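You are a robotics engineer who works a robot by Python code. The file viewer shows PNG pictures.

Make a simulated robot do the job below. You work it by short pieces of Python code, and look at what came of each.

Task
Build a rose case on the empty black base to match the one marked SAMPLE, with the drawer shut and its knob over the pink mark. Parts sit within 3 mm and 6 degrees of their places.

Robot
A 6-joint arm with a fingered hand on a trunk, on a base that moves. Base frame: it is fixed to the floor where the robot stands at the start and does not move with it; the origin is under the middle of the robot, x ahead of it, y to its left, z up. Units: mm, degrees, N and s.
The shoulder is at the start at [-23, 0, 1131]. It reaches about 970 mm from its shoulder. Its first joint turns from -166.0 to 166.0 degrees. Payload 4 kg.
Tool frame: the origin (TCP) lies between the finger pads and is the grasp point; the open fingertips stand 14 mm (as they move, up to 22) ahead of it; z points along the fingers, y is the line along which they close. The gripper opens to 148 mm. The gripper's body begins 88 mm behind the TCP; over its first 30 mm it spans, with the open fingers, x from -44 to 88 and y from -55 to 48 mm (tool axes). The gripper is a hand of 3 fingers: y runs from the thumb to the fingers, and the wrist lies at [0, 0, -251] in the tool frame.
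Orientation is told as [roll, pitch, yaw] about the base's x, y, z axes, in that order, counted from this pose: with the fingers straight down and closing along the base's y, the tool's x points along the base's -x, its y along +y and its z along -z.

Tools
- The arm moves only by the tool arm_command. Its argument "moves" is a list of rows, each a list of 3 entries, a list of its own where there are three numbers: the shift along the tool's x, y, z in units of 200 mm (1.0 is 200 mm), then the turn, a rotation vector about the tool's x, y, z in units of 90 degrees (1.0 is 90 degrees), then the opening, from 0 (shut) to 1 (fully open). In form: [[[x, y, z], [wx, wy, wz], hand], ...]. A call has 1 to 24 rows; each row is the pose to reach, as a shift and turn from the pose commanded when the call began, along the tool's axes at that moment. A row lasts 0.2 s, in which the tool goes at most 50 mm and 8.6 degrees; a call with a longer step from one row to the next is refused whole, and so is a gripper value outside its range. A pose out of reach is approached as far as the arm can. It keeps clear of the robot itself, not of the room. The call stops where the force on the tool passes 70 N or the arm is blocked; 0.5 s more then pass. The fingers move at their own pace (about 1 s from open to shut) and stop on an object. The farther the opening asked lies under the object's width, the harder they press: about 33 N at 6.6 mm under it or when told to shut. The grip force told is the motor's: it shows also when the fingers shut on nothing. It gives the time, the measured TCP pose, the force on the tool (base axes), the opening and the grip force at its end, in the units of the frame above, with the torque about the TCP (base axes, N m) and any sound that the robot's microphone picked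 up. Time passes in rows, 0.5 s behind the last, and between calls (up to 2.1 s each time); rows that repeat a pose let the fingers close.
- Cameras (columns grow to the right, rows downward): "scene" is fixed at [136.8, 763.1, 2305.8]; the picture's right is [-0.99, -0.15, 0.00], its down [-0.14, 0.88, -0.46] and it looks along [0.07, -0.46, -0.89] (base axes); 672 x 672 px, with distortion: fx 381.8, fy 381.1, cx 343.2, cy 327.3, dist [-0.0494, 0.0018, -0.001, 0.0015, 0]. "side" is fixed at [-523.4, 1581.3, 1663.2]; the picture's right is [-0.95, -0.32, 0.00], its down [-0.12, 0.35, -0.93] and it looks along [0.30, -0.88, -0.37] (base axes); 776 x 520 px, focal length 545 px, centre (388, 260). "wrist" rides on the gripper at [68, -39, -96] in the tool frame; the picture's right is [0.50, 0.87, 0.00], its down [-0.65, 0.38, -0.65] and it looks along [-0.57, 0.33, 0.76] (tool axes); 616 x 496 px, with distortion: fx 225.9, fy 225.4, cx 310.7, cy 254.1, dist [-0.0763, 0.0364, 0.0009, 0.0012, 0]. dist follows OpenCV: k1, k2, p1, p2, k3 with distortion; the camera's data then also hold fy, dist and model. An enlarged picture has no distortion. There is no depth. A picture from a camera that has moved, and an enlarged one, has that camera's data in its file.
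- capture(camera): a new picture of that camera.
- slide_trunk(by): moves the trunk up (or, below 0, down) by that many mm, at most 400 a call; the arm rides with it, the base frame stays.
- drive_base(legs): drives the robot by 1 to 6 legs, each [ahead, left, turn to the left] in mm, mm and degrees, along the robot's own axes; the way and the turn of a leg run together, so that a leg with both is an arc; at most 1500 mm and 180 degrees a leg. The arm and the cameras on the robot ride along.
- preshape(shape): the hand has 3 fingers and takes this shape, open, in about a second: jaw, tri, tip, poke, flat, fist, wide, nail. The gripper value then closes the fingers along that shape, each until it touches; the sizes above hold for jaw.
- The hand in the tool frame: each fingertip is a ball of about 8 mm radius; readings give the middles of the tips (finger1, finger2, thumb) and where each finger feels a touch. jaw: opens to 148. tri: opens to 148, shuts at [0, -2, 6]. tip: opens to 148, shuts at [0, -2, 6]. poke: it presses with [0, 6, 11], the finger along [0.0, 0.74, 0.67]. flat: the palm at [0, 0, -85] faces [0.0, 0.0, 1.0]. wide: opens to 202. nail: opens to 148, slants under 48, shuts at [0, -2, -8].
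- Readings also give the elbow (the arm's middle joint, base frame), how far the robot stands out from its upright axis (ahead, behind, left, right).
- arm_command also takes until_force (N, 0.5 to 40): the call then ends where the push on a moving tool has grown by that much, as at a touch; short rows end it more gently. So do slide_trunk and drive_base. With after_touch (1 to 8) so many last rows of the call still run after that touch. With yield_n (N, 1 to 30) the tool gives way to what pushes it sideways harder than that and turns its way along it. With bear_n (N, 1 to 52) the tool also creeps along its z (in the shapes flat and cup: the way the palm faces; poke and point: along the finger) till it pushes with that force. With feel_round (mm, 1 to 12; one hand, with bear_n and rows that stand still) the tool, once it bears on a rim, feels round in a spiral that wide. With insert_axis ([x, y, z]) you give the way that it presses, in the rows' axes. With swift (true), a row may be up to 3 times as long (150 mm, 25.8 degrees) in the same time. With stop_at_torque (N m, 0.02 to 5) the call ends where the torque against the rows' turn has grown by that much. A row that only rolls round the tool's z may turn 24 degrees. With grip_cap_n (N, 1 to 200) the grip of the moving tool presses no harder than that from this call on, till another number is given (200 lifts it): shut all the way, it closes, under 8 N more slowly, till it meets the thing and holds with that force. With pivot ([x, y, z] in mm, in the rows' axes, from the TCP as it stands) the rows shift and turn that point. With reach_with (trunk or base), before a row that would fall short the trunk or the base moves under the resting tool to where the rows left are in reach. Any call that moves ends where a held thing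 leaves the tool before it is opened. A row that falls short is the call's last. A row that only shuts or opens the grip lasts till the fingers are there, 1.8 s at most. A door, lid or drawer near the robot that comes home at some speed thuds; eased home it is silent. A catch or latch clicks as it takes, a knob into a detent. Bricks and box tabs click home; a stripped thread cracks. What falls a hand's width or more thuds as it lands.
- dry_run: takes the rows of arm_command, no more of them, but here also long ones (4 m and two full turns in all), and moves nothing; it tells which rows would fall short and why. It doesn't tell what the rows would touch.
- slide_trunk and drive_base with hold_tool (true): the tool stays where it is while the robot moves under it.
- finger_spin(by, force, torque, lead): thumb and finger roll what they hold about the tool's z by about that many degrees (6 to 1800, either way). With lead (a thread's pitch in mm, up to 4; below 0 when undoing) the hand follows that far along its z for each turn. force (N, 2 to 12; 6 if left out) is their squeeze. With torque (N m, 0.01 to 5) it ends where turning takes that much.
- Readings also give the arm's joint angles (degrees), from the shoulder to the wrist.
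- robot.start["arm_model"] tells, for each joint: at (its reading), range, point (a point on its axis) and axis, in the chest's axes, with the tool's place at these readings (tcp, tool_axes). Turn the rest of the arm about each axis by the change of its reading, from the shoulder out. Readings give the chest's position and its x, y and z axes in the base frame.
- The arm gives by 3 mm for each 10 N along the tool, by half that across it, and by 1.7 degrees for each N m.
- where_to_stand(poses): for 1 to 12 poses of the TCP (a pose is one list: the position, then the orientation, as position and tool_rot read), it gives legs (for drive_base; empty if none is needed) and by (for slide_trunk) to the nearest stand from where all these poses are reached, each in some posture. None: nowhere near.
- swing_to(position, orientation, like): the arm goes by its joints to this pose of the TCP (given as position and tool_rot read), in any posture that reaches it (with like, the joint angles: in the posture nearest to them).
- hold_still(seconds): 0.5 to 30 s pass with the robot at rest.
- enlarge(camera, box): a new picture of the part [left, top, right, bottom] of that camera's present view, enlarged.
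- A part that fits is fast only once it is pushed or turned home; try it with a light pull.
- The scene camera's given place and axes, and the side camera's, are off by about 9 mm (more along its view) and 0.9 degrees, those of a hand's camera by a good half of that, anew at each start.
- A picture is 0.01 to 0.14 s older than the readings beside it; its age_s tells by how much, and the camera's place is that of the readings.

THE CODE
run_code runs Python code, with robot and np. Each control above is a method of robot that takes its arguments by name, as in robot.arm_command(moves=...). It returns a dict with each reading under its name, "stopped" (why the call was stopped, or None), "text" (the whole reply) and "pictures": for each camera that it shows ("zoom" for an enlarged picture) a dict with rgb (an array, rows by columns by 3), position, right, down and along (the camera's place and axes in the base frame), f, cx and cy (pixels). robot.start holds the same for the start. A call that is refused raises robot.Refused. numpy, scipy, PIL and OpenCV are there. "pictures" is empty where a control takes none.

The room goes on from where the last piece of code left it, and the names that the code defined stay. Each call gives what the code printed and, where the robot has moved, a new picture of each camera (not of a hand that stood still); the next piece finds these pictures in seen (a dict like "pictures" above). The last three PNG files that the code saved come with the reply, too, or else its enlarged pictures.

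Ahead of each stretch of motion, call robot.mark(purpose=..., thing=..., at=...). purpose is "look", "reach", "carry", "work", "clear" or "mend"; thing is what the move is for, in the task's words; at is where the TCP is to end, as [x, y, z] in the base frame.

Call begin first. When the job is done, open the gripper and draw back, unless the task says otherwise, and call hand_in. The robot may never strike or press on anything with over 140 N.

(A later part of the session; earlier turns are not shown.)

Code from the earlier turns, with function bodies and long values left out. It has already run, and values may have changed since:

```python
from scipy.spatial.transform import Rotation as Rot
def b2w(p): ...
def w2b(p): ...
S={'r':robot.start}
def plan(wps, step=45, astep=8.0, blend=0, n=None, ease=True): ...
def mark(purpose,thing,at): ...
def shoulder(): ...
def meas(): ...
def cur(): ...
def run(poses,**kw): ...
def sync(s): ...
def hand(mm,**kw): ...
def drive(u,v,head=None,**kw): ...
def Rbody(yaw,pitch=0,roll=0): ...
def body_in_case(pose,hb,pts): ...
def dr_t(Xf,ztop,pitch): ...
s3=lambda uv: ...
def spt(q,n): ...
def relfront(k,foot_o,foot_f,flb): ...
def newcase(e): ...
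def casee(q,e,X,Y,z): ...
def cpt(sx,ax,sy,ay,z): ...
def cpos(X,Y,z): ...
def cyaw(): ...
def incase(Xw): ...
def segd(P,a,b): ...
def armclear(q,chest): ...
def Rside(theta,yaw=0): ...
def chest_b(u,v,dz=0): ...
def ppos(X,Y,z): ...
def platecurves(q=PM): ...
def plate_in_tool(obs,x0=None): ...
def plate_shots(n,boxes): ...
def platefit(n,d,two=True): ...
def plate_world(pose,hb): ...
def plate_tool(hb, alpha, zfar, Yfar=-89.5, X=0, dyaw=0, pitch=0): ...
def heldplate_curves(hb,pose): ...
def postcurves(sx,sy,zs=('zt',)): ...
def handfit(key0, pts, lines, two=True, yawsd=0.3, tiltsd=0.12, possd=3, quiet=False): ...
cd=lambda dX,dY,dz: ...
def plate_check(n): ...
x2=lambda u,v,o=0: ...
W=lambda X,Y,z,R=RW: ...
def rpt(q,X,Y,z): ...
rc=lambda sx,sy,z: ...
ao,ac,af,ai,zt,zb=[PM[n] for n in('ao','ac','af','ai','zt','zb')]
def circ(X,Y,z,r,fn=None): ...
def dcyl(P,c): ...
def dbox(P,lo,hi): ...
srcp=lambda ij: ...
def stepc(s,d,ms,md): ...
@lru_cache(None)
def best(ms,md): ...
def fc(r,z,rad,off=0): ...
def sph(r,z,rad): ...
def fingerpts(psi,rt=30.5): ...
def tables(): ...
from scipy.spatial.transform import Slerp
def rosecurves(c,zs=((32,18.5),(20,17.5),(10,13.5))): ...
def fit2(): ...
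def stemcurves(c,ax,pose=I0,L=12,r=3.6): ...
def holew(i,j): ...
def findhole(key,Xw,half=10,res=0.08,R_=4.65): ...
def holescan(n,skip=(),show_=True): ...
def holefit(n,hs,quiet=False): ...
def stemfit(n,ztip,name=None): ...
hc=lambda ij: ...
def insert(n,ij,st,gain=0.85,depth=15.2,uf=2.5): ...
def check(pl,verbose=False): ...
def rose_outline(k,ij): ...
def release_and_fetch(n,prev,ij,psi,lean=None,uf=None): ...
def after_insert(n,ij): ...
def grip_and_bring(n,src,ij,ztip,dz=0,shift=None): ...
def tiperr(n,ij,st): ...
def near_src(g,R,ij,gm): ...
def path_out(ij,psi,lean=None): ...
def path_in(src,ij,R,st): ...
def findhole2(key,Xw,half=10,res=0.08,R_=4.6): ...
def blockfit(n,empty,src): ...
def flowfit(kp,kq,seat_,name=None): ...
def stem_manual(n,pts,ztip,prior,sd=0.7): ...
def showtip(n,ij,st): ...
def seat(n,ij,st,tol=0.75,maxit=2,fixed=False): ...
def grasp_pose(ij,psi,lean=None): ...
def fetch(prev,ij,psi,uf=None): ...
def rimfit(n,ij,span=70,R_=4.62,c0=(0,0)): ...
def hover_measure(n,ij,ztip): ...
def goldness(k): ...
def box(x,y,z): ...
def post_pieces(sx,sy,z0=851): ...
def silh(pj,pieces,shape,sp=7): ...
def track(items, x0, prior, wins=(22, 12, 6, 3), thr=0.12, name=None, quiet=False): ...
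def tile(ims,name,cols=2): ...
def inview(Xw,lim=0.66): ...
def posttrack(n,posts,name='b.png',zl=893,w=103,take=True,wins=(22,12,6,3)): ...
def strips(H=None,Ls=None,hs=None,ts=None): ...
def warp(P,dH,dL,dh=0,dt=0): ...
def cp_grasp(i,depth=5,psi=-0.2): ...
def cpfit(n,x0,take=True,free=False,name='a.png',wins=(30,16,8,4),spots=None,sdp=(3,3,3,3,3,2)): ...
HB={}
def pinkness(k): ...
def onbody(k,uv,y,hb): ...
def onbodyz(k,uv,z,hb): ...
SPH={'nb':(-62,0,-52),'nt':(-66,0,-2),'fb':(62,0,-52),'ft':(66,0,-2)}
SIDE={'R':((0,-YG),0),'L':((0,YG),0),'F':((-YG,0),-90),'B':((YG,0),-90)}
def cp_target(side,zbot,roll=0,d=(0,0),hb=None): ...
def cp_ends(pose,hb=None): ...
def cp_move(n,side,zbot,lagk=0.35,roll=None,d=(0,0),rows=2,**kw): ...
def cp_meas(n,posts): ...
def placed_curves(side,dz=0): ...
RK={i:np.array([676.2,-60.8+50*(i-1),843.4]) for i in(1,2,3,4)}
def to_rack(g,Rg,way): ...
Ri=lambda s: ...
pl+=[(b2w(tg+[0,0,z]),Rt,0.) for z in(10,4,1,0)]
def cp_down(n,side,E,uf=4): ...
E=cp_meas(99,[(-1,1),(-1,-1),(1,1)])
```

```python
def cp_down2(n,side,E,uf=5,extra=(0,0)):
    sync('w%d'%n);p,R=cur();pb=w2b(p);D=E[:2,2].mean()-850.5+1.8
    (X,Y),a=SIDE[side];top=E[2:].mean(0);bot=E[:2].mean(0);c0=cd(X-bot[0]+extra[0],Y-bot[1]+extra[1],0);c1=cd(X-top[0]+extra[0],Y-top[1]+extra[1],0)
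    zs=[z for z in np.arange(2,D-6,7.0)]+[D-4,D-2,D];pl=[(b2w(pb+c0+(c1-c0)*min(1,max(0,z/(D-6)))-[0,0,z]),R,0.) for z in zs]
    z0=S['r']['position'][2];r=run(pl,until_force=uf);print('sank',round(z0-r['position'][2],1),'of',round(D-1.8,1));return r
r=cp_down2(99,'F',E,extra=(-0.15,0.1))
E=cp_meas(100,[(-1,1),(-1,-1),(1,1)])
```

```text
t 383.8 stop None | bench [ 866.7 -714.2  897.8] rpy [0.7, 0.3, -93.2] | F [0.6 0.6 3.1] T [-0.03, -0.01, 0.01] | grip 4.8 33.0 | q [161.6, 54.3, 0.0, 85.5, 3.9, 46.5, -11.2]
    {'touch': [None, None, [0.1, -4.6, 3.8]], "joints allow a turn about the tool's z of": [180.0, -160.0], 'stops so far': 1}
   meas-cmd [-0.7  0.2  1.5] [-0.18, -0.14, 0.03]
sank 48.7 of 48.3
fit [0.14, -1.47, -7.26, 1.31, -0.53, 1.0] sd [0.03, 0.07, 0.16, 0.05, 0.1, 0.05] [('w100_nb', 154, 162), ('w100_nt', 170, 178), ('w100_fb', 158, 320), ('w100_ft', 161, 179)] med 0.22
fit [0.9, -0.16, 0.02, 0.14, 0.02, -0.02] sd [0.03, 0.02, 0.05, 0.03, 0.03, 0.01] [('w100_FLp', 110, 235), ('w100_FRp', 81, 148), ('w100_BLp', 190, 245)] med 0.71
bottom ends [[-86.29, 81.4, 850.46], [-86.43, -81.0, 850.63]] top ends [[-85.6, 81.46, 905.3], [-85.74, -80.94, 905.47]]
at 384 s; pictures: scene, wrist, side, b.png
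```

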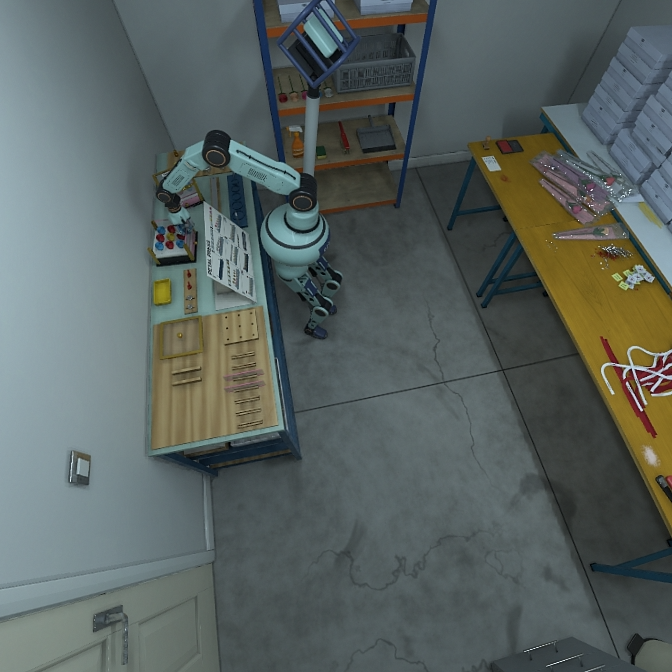

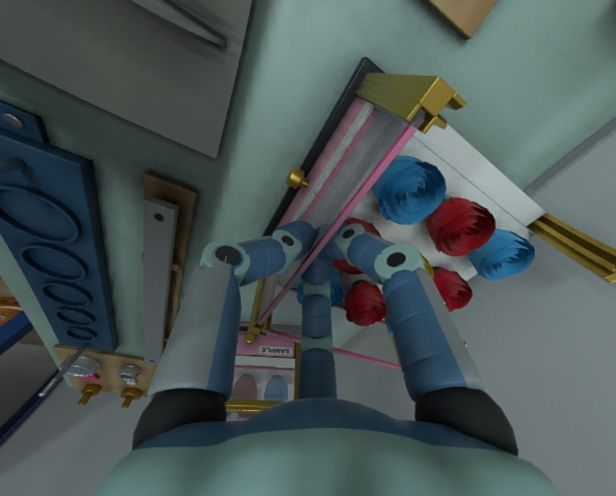

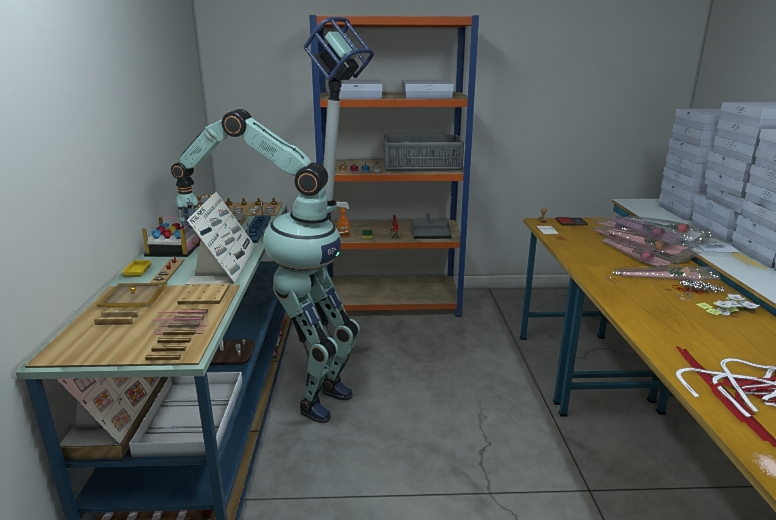

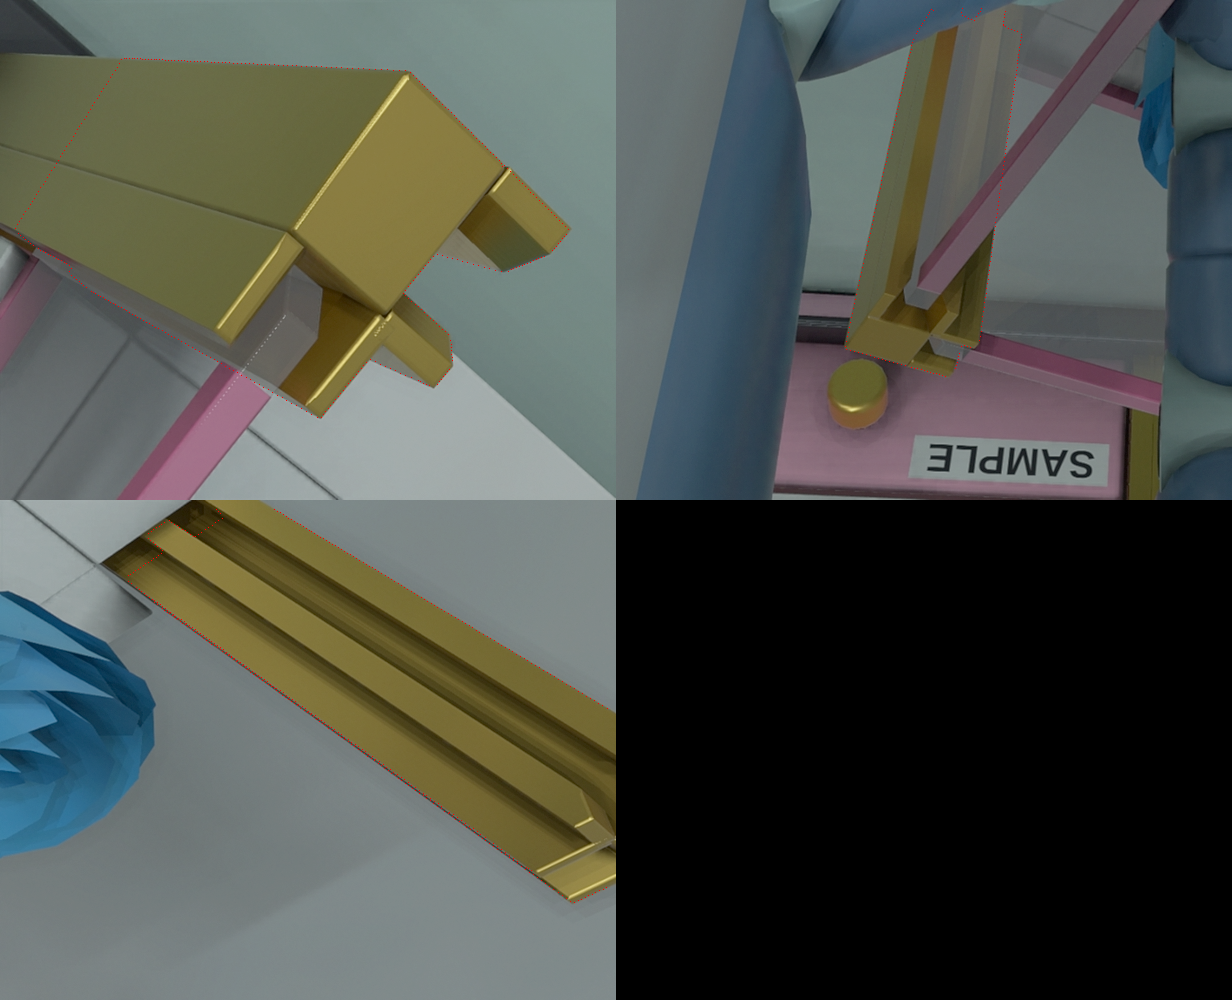

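```python
sync('w100');p,R=cur();pb=w2b(p);mark('clear','clear panel',pb+[0,0,70]);r=hand(15)
r=run(plan([(pb+[0,0,40],R,None),(pb+[12,22,70],R,22)],blend=10))
g,Rg=cp_grasp(3,depth=4);mark('reach','clear panel',g)
r=drive(274,-536)
def to_rack(g,Rg,way,fr=None):
    p,R=cur();sl=Slerp([0,1],Rot.from_matrix([R,Rg]));Ri=lambda s:sl(s).as_matrix();m=len(way);fr=fr or [(i+1)/m for i in range(m)]
    pl=plan([(w,Ri(f),22) for f,w in zip(fr,way)]+[(g+[8,-8,70],Rg,22),(g+[0,0,42],Rg,22)],step=48,blend=16,ease=False)
    pl+=[(b2w(g+[0,0,z]),Rg,22/148) for z in(26,14,6,2,0)];check(pl);return pl
pl=to_rack(g,Rg,[(895,-430,968),(872,-250,958),(775,-90,935)],[0.25,0.55,0.88])
```

```text
t 384.9 stop None | bench [ 867.  -714.6  896. ] rpy [0.6, 0.3, -93.2] | F [-0.2  0.1 -0.8] T [-0.02, -0.0, -0.03] | grip 12.8 0.1 | q [161.6, 54.5, 0.0, 85.6, 3.9, 46.4, -11.2]
    {'mean force': [-0.14, -0.5, 1.99], "joints allow a turn about the tool's z of": [180.0, -160.0], 'stops so far': 1}
   meas-cmd [-0.6 -0.3 -2.1] [-0.17, -0.0, 0.04]
t 386.0 stop None | bench [ 877.9 -692.3  968. ] rpy [0.4, 0.5, -93.3] | F [-0.7  0.7 -0.8] T [0.04, -0.01, -0.03] | grip 21.5 0.1 | q [159.5, 49.6, 0.0, 81.3, 3.7, 55.8, -8.5]
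    {"joints allow a turn about the tool's z of": [180.0, -160.0], 'stops so far': 1}
   meas-cmd [-1.8  0.  -0.1] [0.04, 0.19, -0.05]
t 387.4 stop None | bench [ 873.9 -639.1  967.5] rpy [0.1, 0.5, -93.2] | F [0.5 0.1 0.6] T [-0.03, 0.0, -0.01] | grip 21.5 0.0 | q [159.5, 49.6, 0.0, 81.3, 3.7, 55.8, -8.6]
    {'stops so far': 1}
   stand (array([ 269.8, -533.9]), 170.5) shoulder [ 290.7 -547.8 1131.1]
21 rows; min clearance {'fore': 166, 'elb': 215, 'up': 250, 'hand': 86, 'cam': 52, 'fing': 80} reach 705
at 387 s; pictures: scene, wrist, side
```

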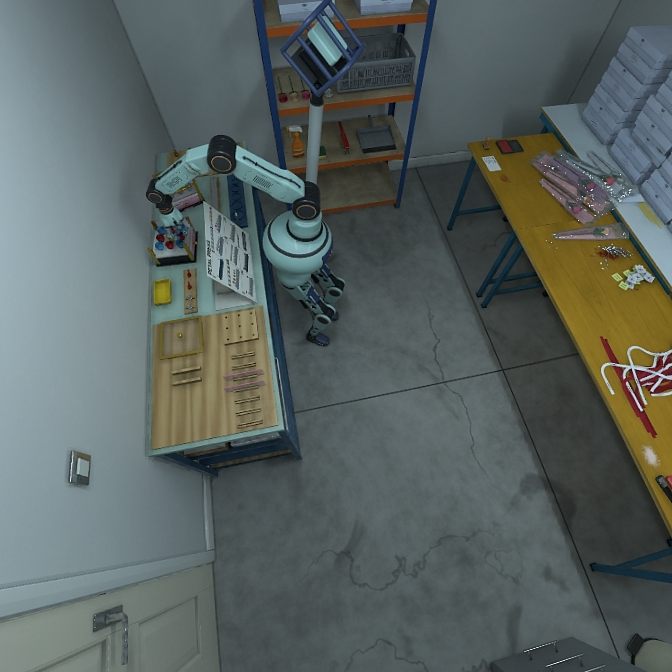

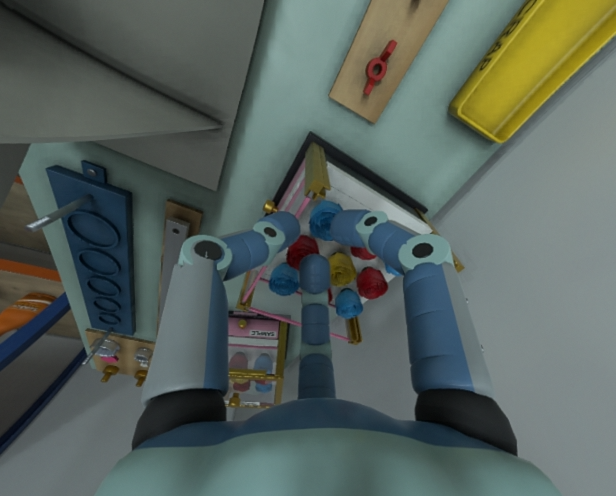

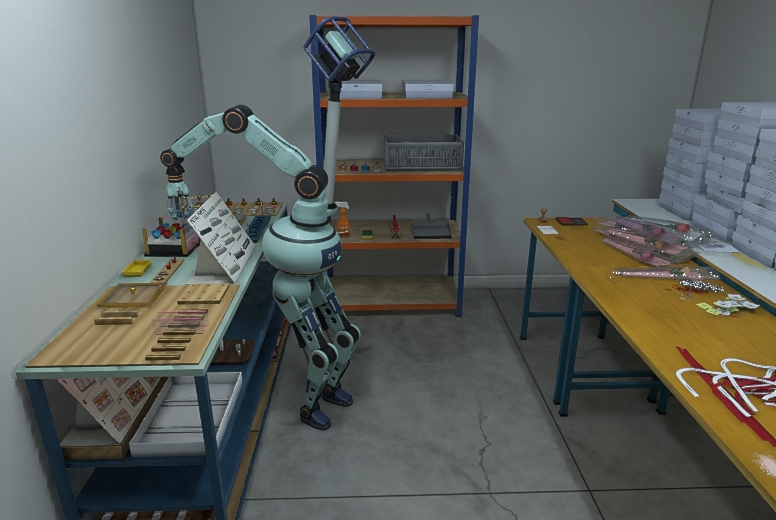

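```python
g,Rg=cp_grasp(3,depth=3.2);pl=to_rack(g,Rg,[(895,-430,968),(872,-250,958),(775,-90,935)],[0.25,0.55,0.88])
r=run(pl);p,R=meas();x0=np.r_[R.T@(b2w(RK[3])-p),0,0,0]
x=cpfit(101,x0,spots=SPH)
```

```text
21 rows; min clearance {'fore': 166, 'elb': 215, 'up': 250, 'hand': 86, 'cam': 52, 'fing': 80} reach 705
t 391.8 stop None | bench [676.8  42.  839.7] rpy [-0.2, -0.2, -0.1] | F [-0.   0.4 -0.7] T [-0.01, -0.04, 0.04] | grip 21.5 0.1 | q [92.7, 75.2, 0.0, 38.7, 7.6, 66.7, -35.6]
    {"joints allow a turn about the tool's z of": [200.0, -130.0], 'stops so far': 1}
   meas-cmd [ 0.6  0.6 -0.5] [-0.2, -0.2, 0.1]
fit [-0.23, -1.63, -3.36, -0.22, 0.19, 0.08] sd [0.02, 0.06, 0.13, 0.03, 0.05, 0.02] [('w101_nb', 137, 159), ('w101_nt', 162, 179), ('w101_fb', 230, 332), ('w101_ft', 170, 175)] med 0.18
at 392 s; pictures: scene, wrist, side, a.png
```

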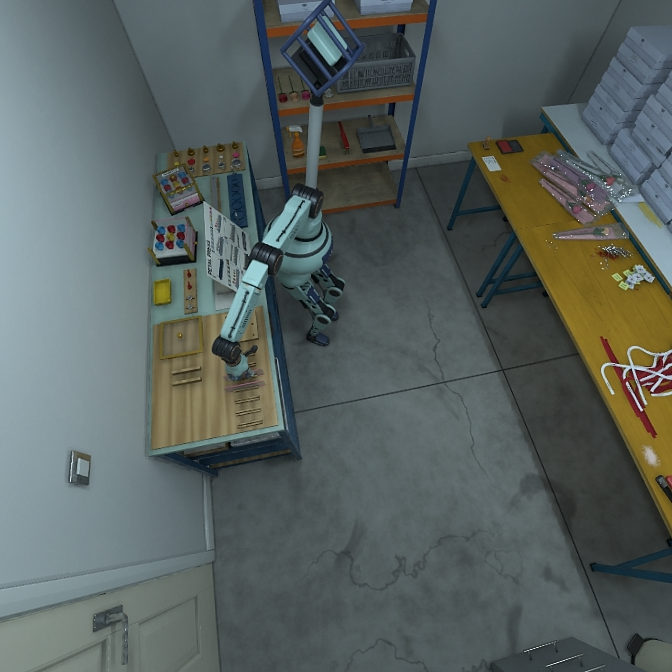

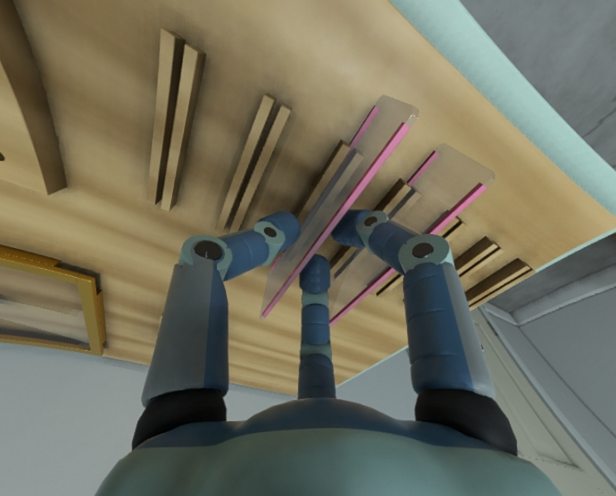

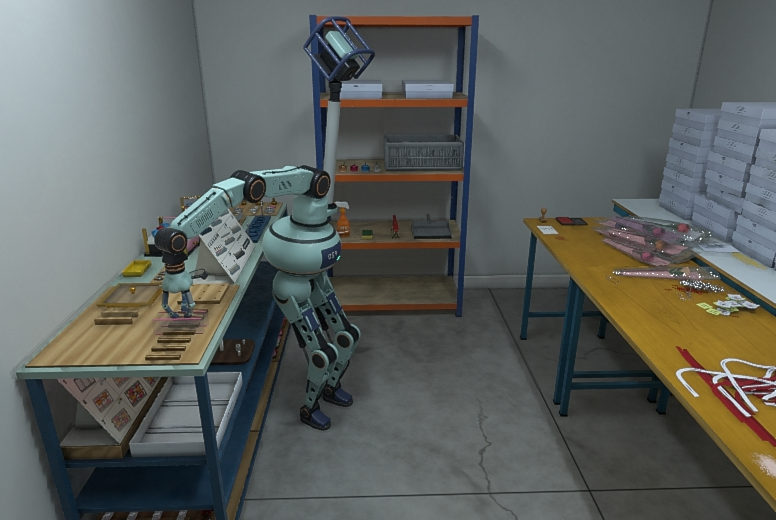

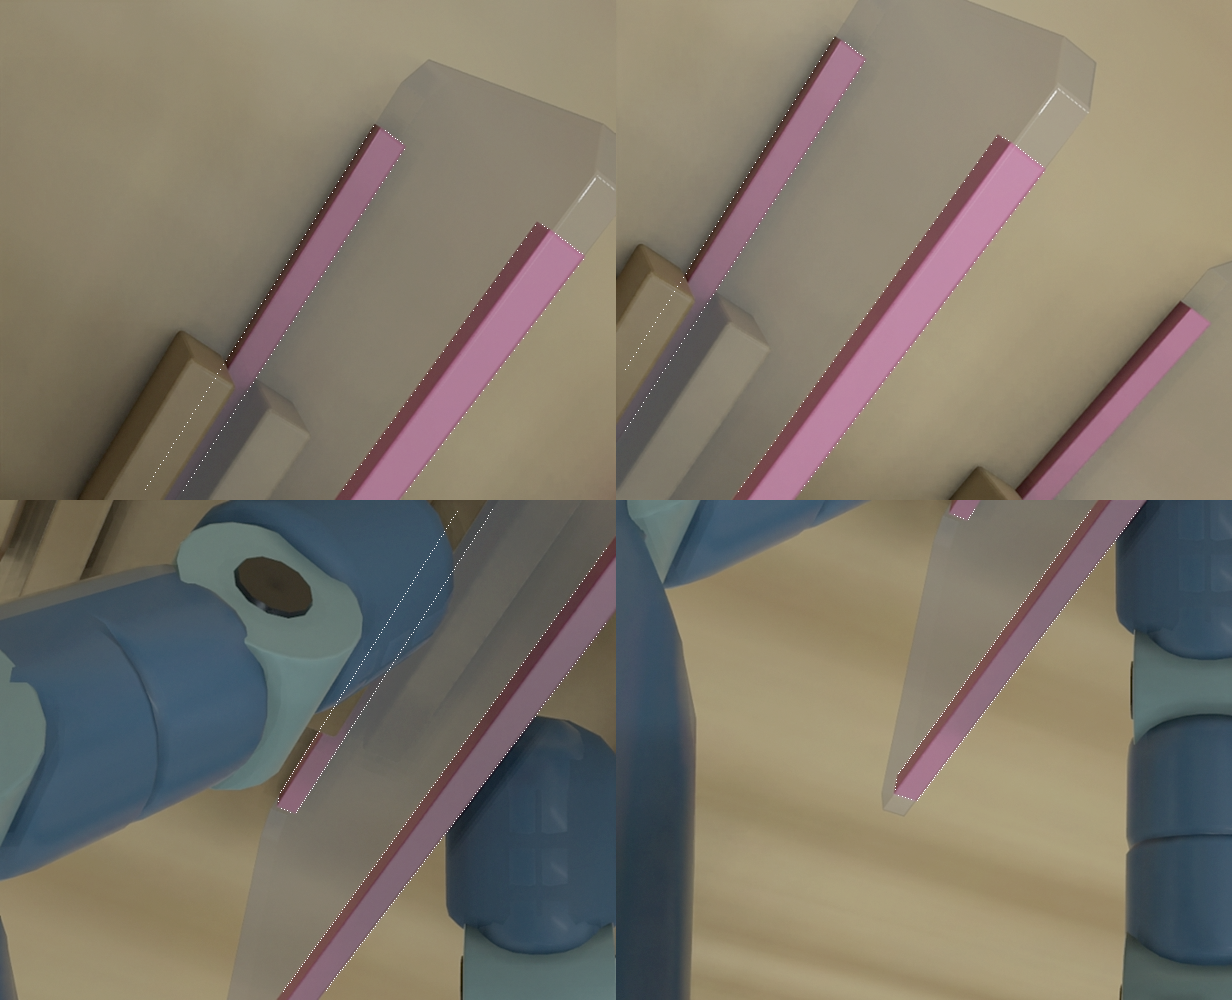

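```python
r=hand(0)
p,R=cur();pb=w2b(p);tg,Rt=cp_target('B',zt+3.5,roll=6.5);print('target',tg,'wrist',w2b(b2w(tg)-251*Rt[:,2]))
assert w2b(Rt[:,2])[0]>0.05
mark('carry','clear panel',tg-[0,0,60])
r=run([(b2w(pb+[0,0,z]),R,0.) for z in(3,14,32,40)])
x=cpfit(102,[0,-1.8,-5,0,0,0],spots=SPH,name='a.png')
tg,Rt=cp_target('B',zt+3.5,roll=6.5)
sl=Slerp([0,1],Rot.from_matrix([R,Rt]));Ri=lambda s:sl(s).as_matrix()
pl=plan([(pb+[6,-6,78],R,0),((790,-90,950),Ri(0.25),0),((885,-240,980),Ri(0.7),0),((930,-370,992),Rt,0)],step=48,blend=16)
check(pl)
```

```text
t 393.1 stop None | bench [676.8  41.9 840. ] rpy [-0.2, -0.2, -0.1] | F [-0.2 -0.6  0.8] T [0.02, 0.02, -0.03] | grip 1.7 33.5 | q [92.7, 75.1, 0.0, 38.8, 7.6, 66.7, -35.6]
    {'mean force': [-0.02, -0.16, 0.13], 'touch': [None, None, [-0.5, -4.6, 6.2]], "joints allow a turn about the tool's z of": [200.0, -130.0], 'stops so far': 1}
   meas-cmd [ 0.6  0.5 -0.2] [-0.2, -0.2, 0.1]
target [1033.  -726.4  961.6] wrist [1005.7 -723.6 1211.1]
t 394.3 stop None | bench [676.6  40.9 878.9] rpy [-0.1, -0.2, -0.1] | F [ 0.5 -0.5 -0.3] T [0.01, 0.02, -0.01] | grip 1.9 33.1 | q [93.1, 71.3, 0.0, 40.0, 7.5, 69.3, -35.6]
    {'touch': [None, None, [-0.2, -4.3, 5.0]], "joints allow a turn about the tool's z of": [200.0, -130.0], 'stops so far': 1}
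   meas-cmd [ 0.3 -0.5 -1.3] [-0.1, -0.2, 0.1]
fit [-0.3, -2.18, -4.81, -0.05, 0.99, -0.28] sd [0.02, 0.06, 0.14, 0.04, 0.05, 0.03] [('w102_nb', 165, 165), ('w102_nt', 164, 179), ('w102_fb', 161, 336), ('w102_ft', 165, 173)] med 0.15
15 rows; min clearance {'fore': 183, 'elb': 229, 'up': 269, 'hand': 104, 'cam': 115, 'fing': 96} reach 703
at 394 s; pictures: scene, wrist, side, a.png
```

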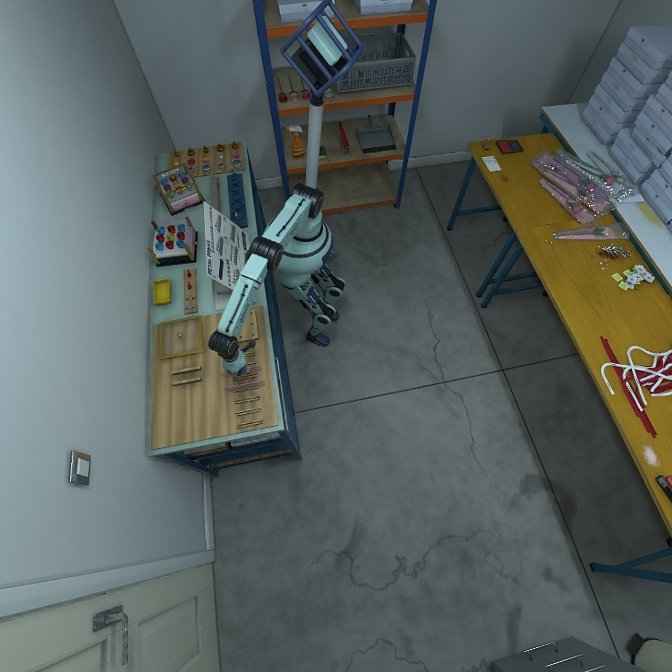

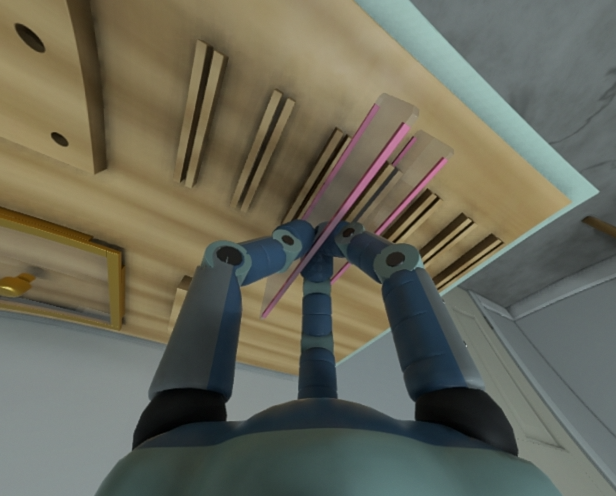

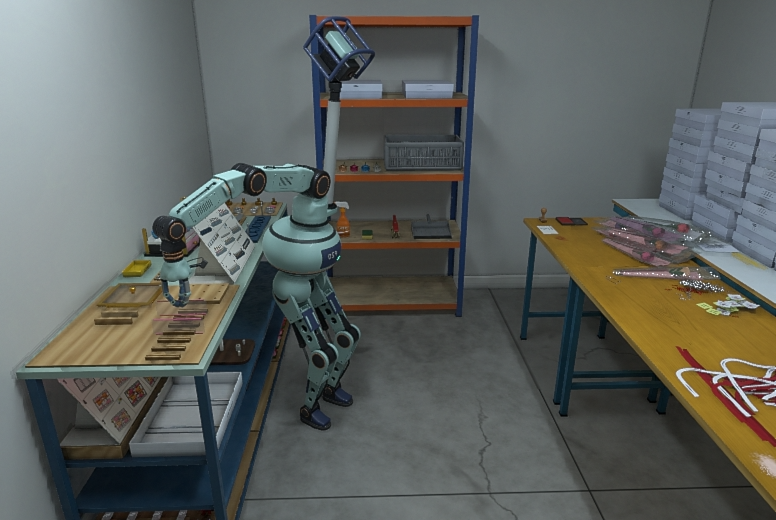

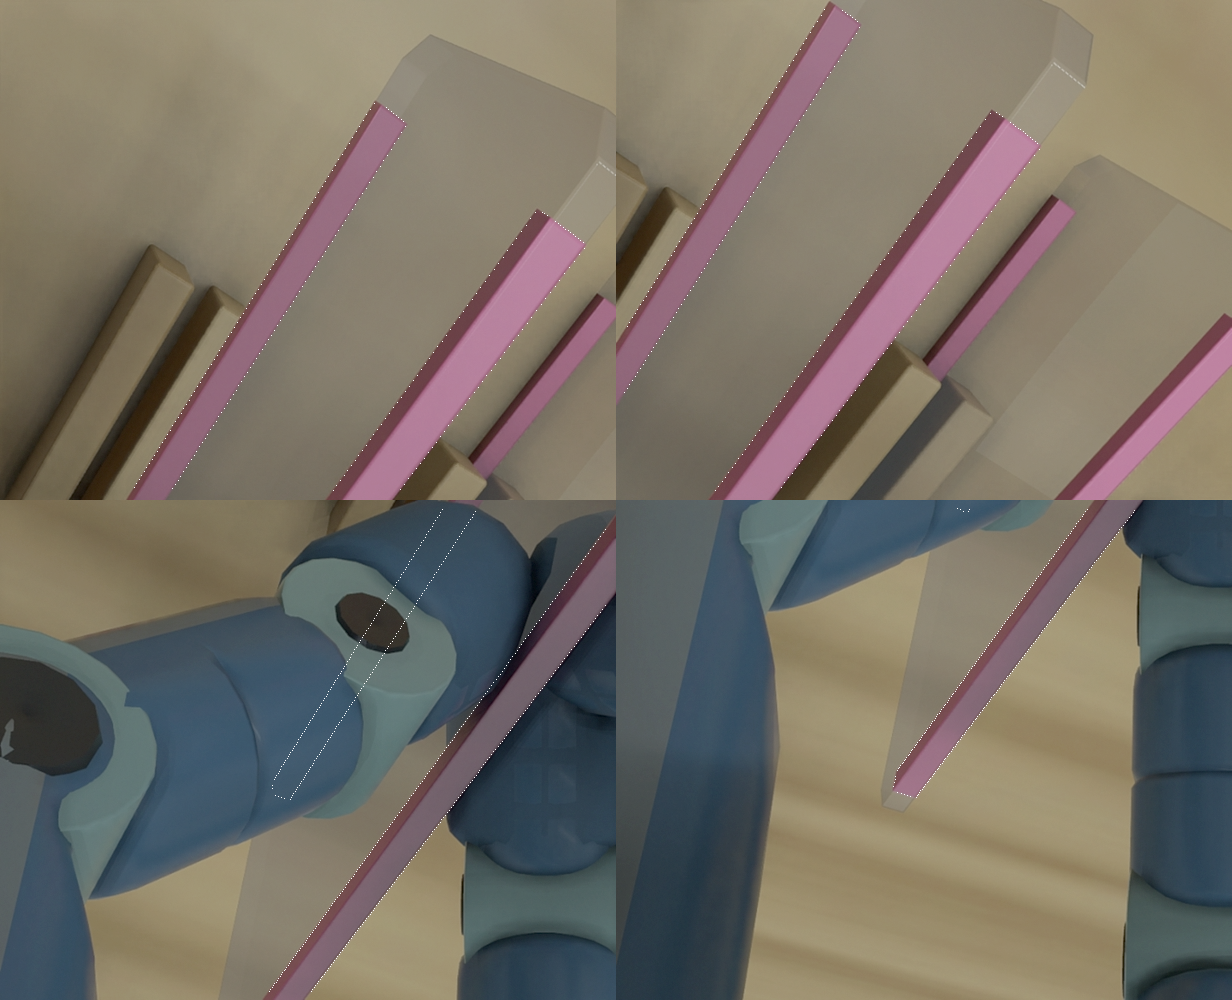

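```python
r=run(pl)
r=drive(275,-712)
x=cpfit(103,HB['x'],spots=SPH,name=None)
for ro in(6,6.5,7,7.5):
    tg,Rt=cp_target('B',zt+3.5,roll=ro);print(ro,tg,round(np.linalg.norm(w2b(b2w(tg)-251*Rt[:,2])-shoulder()),1))
```

```text
t 397.7 stop None | bench [ 928.8 -370.3  992.5] rpy [6.6, -1.0, -94.4] | F [-0.3  0.1  0.1] T [0.01, -0.01, 0.03] | grip 2.0 33.1 | q [134.0, 53.6, 0.0, 66.1, 2.3, 59.5, 19.4]
    {'touch': [None, None, [0.4, -4.5, 4.6]], "joints allow a turn about the tool's z of": [150.0, -190.0], 'stops so far': 1}
   meas-cmd [-1.2 -0.3  0.5] [-0.06, -0.14, 0.19]
t 400.0 stop None | bench [ 935.7 -545.4  991.6] rpy [6.6, -1.0, -93.9] | F [-0.8  0.5 -0.5] T [0.02, 0.03, 0.0] | grip 2.0 33.2 | q [134.0, 53.7, 0.0, 65.8, 2.2, 59.7, 19.4]
    {'touch': [None, None, [0.2, -4.5, 5.6]], 'stops so far': 1}
   stand (array([ 276.5, -713.9]), 171.1) shoulder [ 298.6 -728.7 1130.8]
fit [-0.35, -2.01, -4.86, 0.22, 0.92, -0.41] sd [0.02, 0.06, 0.14, 0.04, 0.05, 0.03] [('w103_nb', 163, 163), ('w103_nt', 181, 181), ('w103_fb', 150, 334), ('w103_ft', 138, 175)] med 0.26
6 [1034.  -726.4  960.2] 713.0
6.5 [1033.6 -726.4  960.2] 710.4
7 [1033.2 -726.4  960.1] 707.8
7.5 [1032.7 -726.3  960.1] 705.2
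at 400 s; pictures: scene, wrist, side, 1308_zoom.png, 1310_zoom.png, 1312_zoom.png
```

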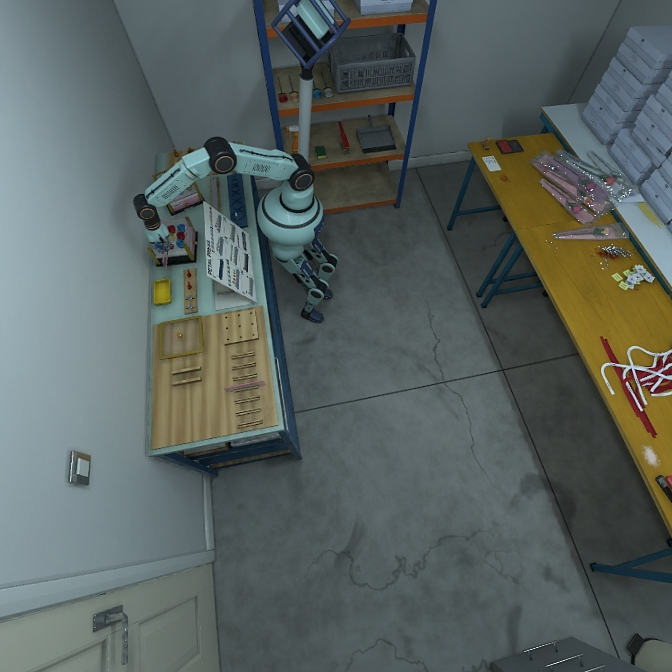

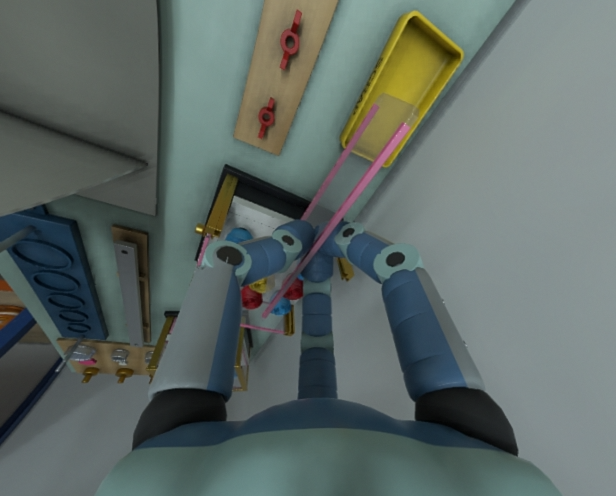

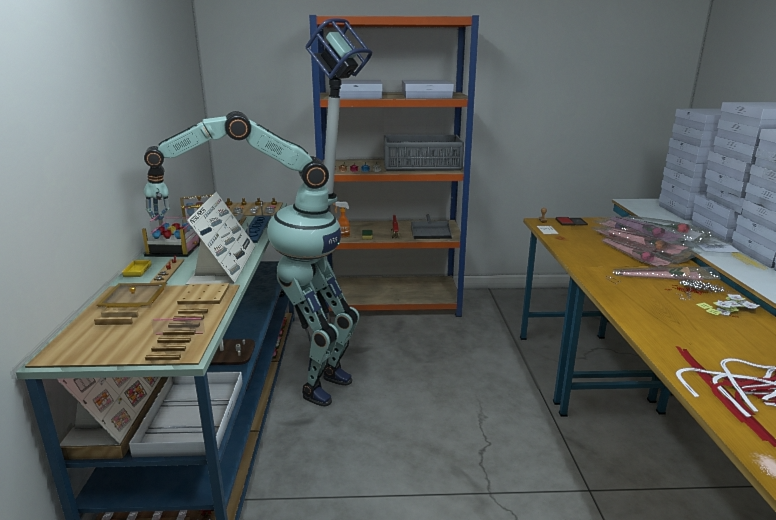

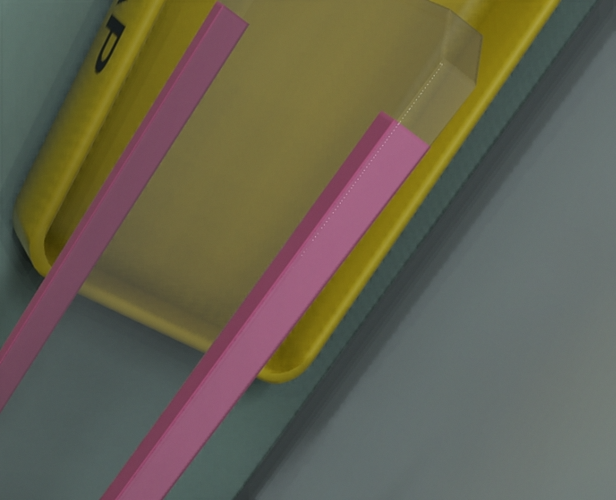

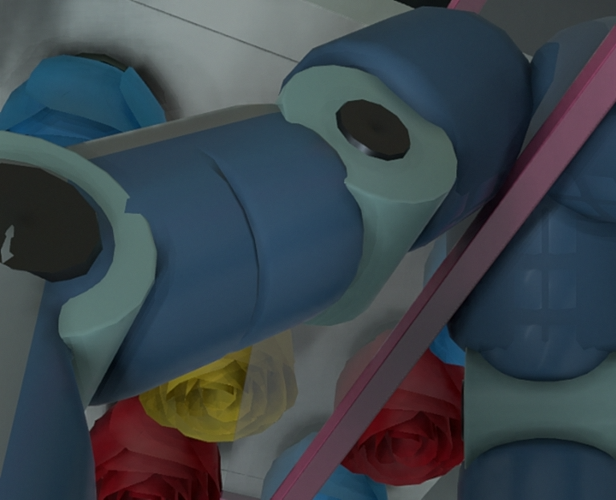

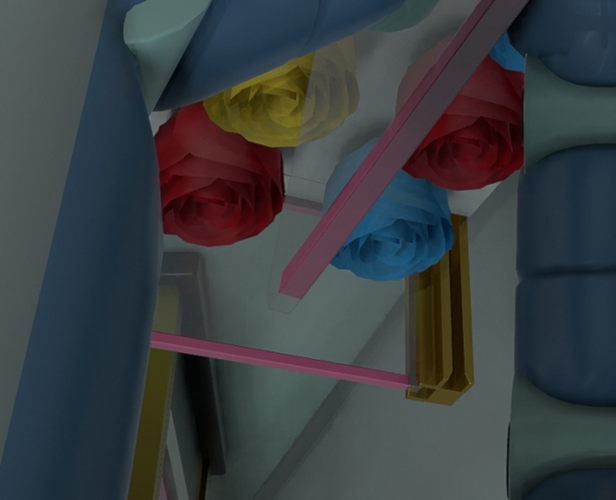

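```python
ROLL=6.2
tg,Rt=cp_target('B',zt+4,roll=ROLL)
pl=plan([((995,-680,986),Rt,0),(tg+[-10,4,19],Rt,0)],step=42,blend=16,ease=False)
pl+=[(b2w(tg+d),Rt,0.) for d in([-3,1,11],[-0.5,0,5],[0,0,1.5],[0,0,0])];check(pl)
r=run(pl)
E=cp_meas(104,[(1,1),(1,-1),(-1,1),(-1,-1)])
```

```text
9 rows; min clearance {'fore': 168, 'elb': 144, 'up': 153, 'hand': 152, 'cam': 148, 'fing': 143} reach 712
t 402.3 stop None | bench [1033.8 -726.6  960.1] rpy [6.3, -1.0, -94.8] | F [-0.1  0.1  0. ] T [-0.01, -0.01, 0.0] | grip 2.1 33.3 | q [150.1, 74.0, 0.0, 33.3, 2.2, 72.8, 4.6]
    {'touch': [None, None, [0.2, -3.8, 5.1]], "joints allow a turn about the tool's z of": [160.0, -170.0], 'stops so far': 1}
   meas-cmd [-0.  -0.1 -0.6] [-0.12, 0.14, -0.1]
fit [-0.29, -1.87, -4.82, 0.39, 0.98, -0.53] sd [0.02, 0.06, 0.14, 0.04, 0.05, 0.03] [('w104_nb', 166, 166), ('w104_nt', 177, 177), ('w104_fb', 150, 335), ('w104_ft', 162, 173)] med 0.26
fit [0.72, 0.06, -0.29, 0.03, -0.01, -0.07] sd [0.15, 0.09, 0.18, 0.06, 0.07, 0.02] [('w104_BLp', 108, 169), ('w104_BRp', 3, 139), ('w104_FRp', 117, 215)] med 0.65
bottom ends [[86.06, 81.37, 910.1], [85.81, -81.03, 910.11]] top ends [[80.41, 81.38, 964.66], [80.17, -81.02, 964.67]]
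at 402 s; pictures: scene, wrist, side, b.png
```

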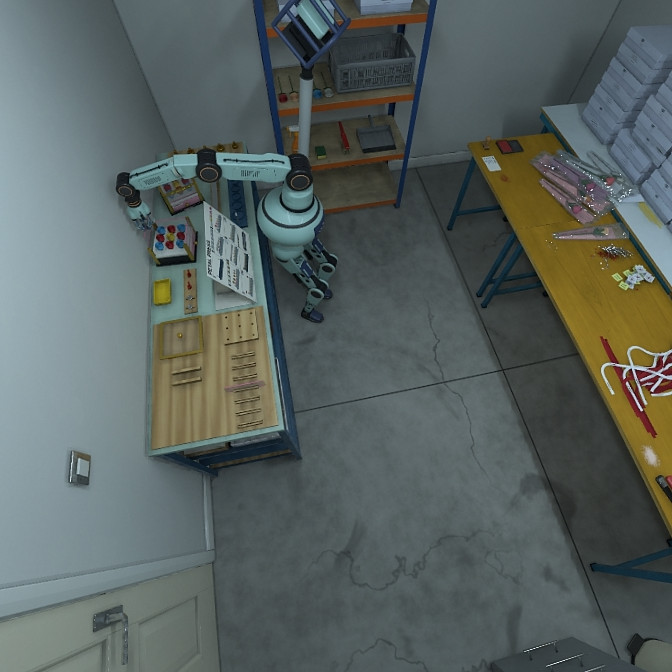

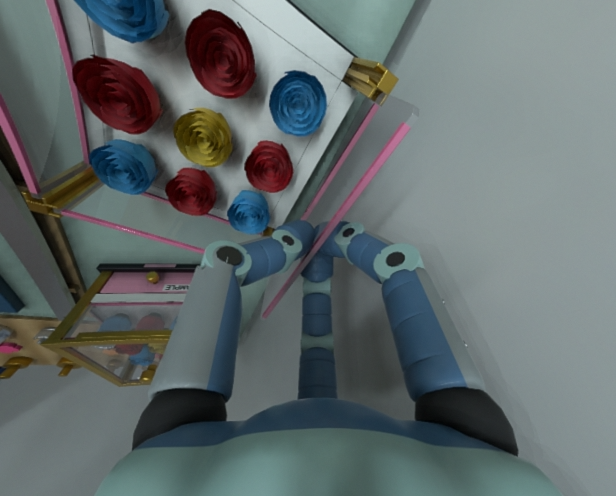

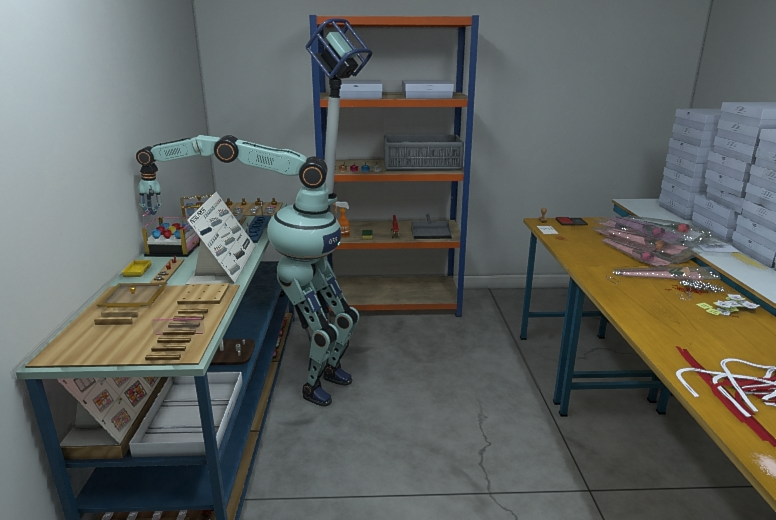

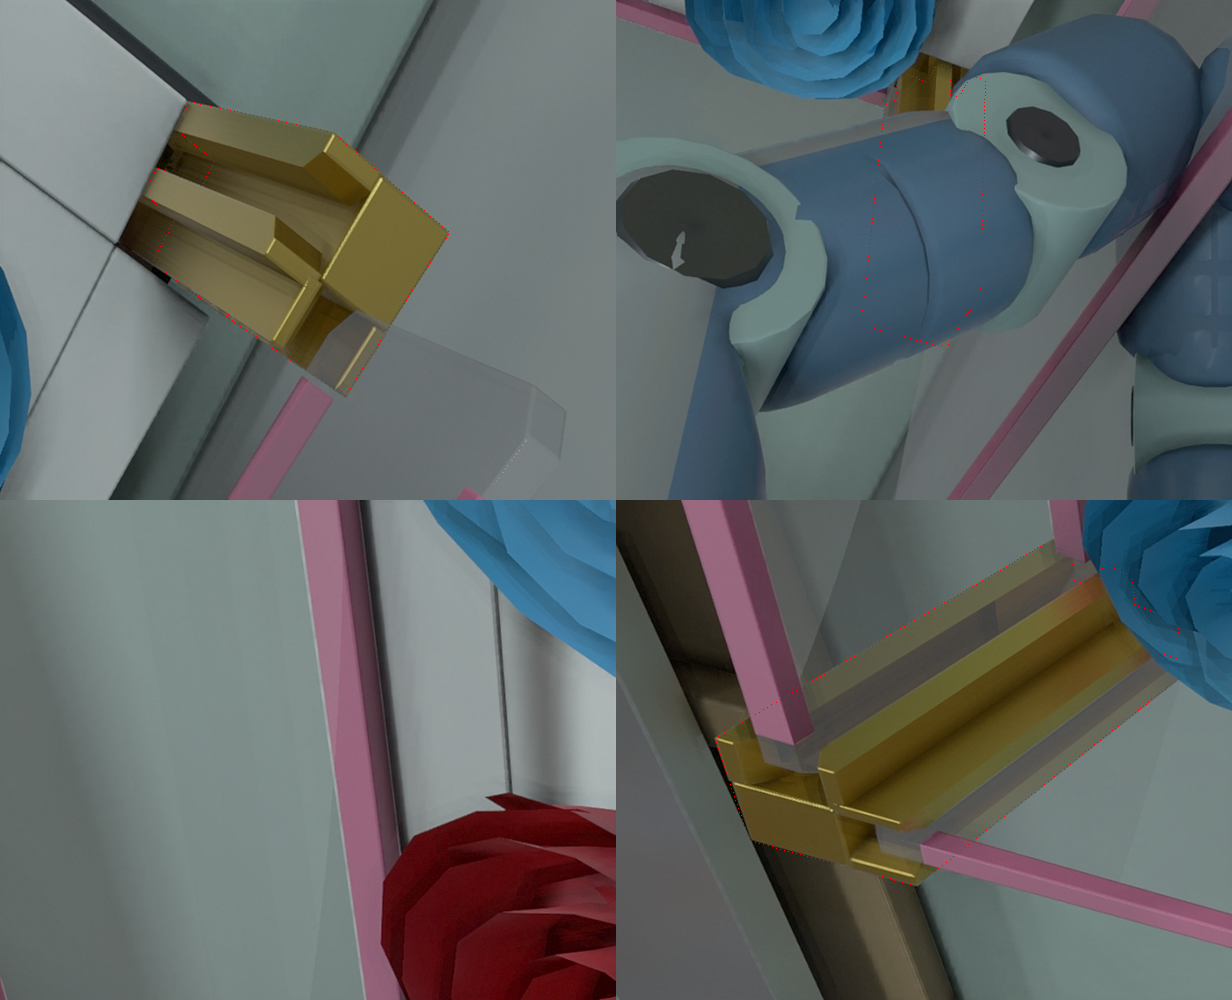

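```python
sync('w104');p,R=cur();pb=w2b(p);D=910.1-850.5+1.6
zs=np.array([2,5,8,11.5,15,20,26,34,42,50,D-4,D-2,D]);sh=np.interp(zs-6.2,[0,5,9,14,20,28,36,53],[0.1,0.4,1.3,2.5,3.4,4.0,4.3,4.5])
pl=[(b2w(pb+cd(s,-0.15,-z)),R,0.) for z,s in zip(zs,sh)]
z0=S['r']['position'][2];r=run(pl,until_force=5);print('sank',z0-r['position'][2],'of',D-1.6)
E=cp_meas(105,[(1,1),(1,-1),(-1,-1)])
```

```text
t 405.6 stop None | bench [1039.7 -727.9  899.9] rpy [6.3, -1.0, -94.9] | F [-2.2  0.1  1.7] T [-0.0, 0.11, -0.02] | grip 2.2 33.1 | q [149.9, 79.3, 0.0, 32.3, 2.3, 68.6, 4.7]
    {'touch': [None, None, [0.4, -3.7, 4.9]], "joints allow a turn about the tool's z of": [160.0, -170.0], 'stops so far': 1}
   meas-cmd [ 1.2 -1.1  1. ] [-0.08, 0.02, 0.01]
sank 60.200000000000045 of 59.60000000000002
fit [-0.39, -1.74, -6.76, -0.33, 2.29, -1.18] sd [0.04, 0.29, 0.6, 1.3, 0.47, 0.17] [('w105_nb', 66, 167), ('w105_nt', 90, 172), ('w105_fb', 173, 334), ('w105_ft', 158, 177)] med 0.22
fit [-0.49, 0.67, 0.45, 0.01, -0.12, -0.06] sd [0.04, 0.02, 0.06, 0.03, 0.05, 0.01] [('w105_BLp', 149, 250), ('w105_BRp', 72, 144), ('w105_FRp', 27, 73)] med 0.66
bottom ends [[89.91, 82.6, 854.52], [91.86, -79.75, 850.89]] top ends [[83.54, 81.3, 908.98], [85.49, -81.04, 905.36]]
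at 406 s; pictures: scene, wrist, side, b.png
```

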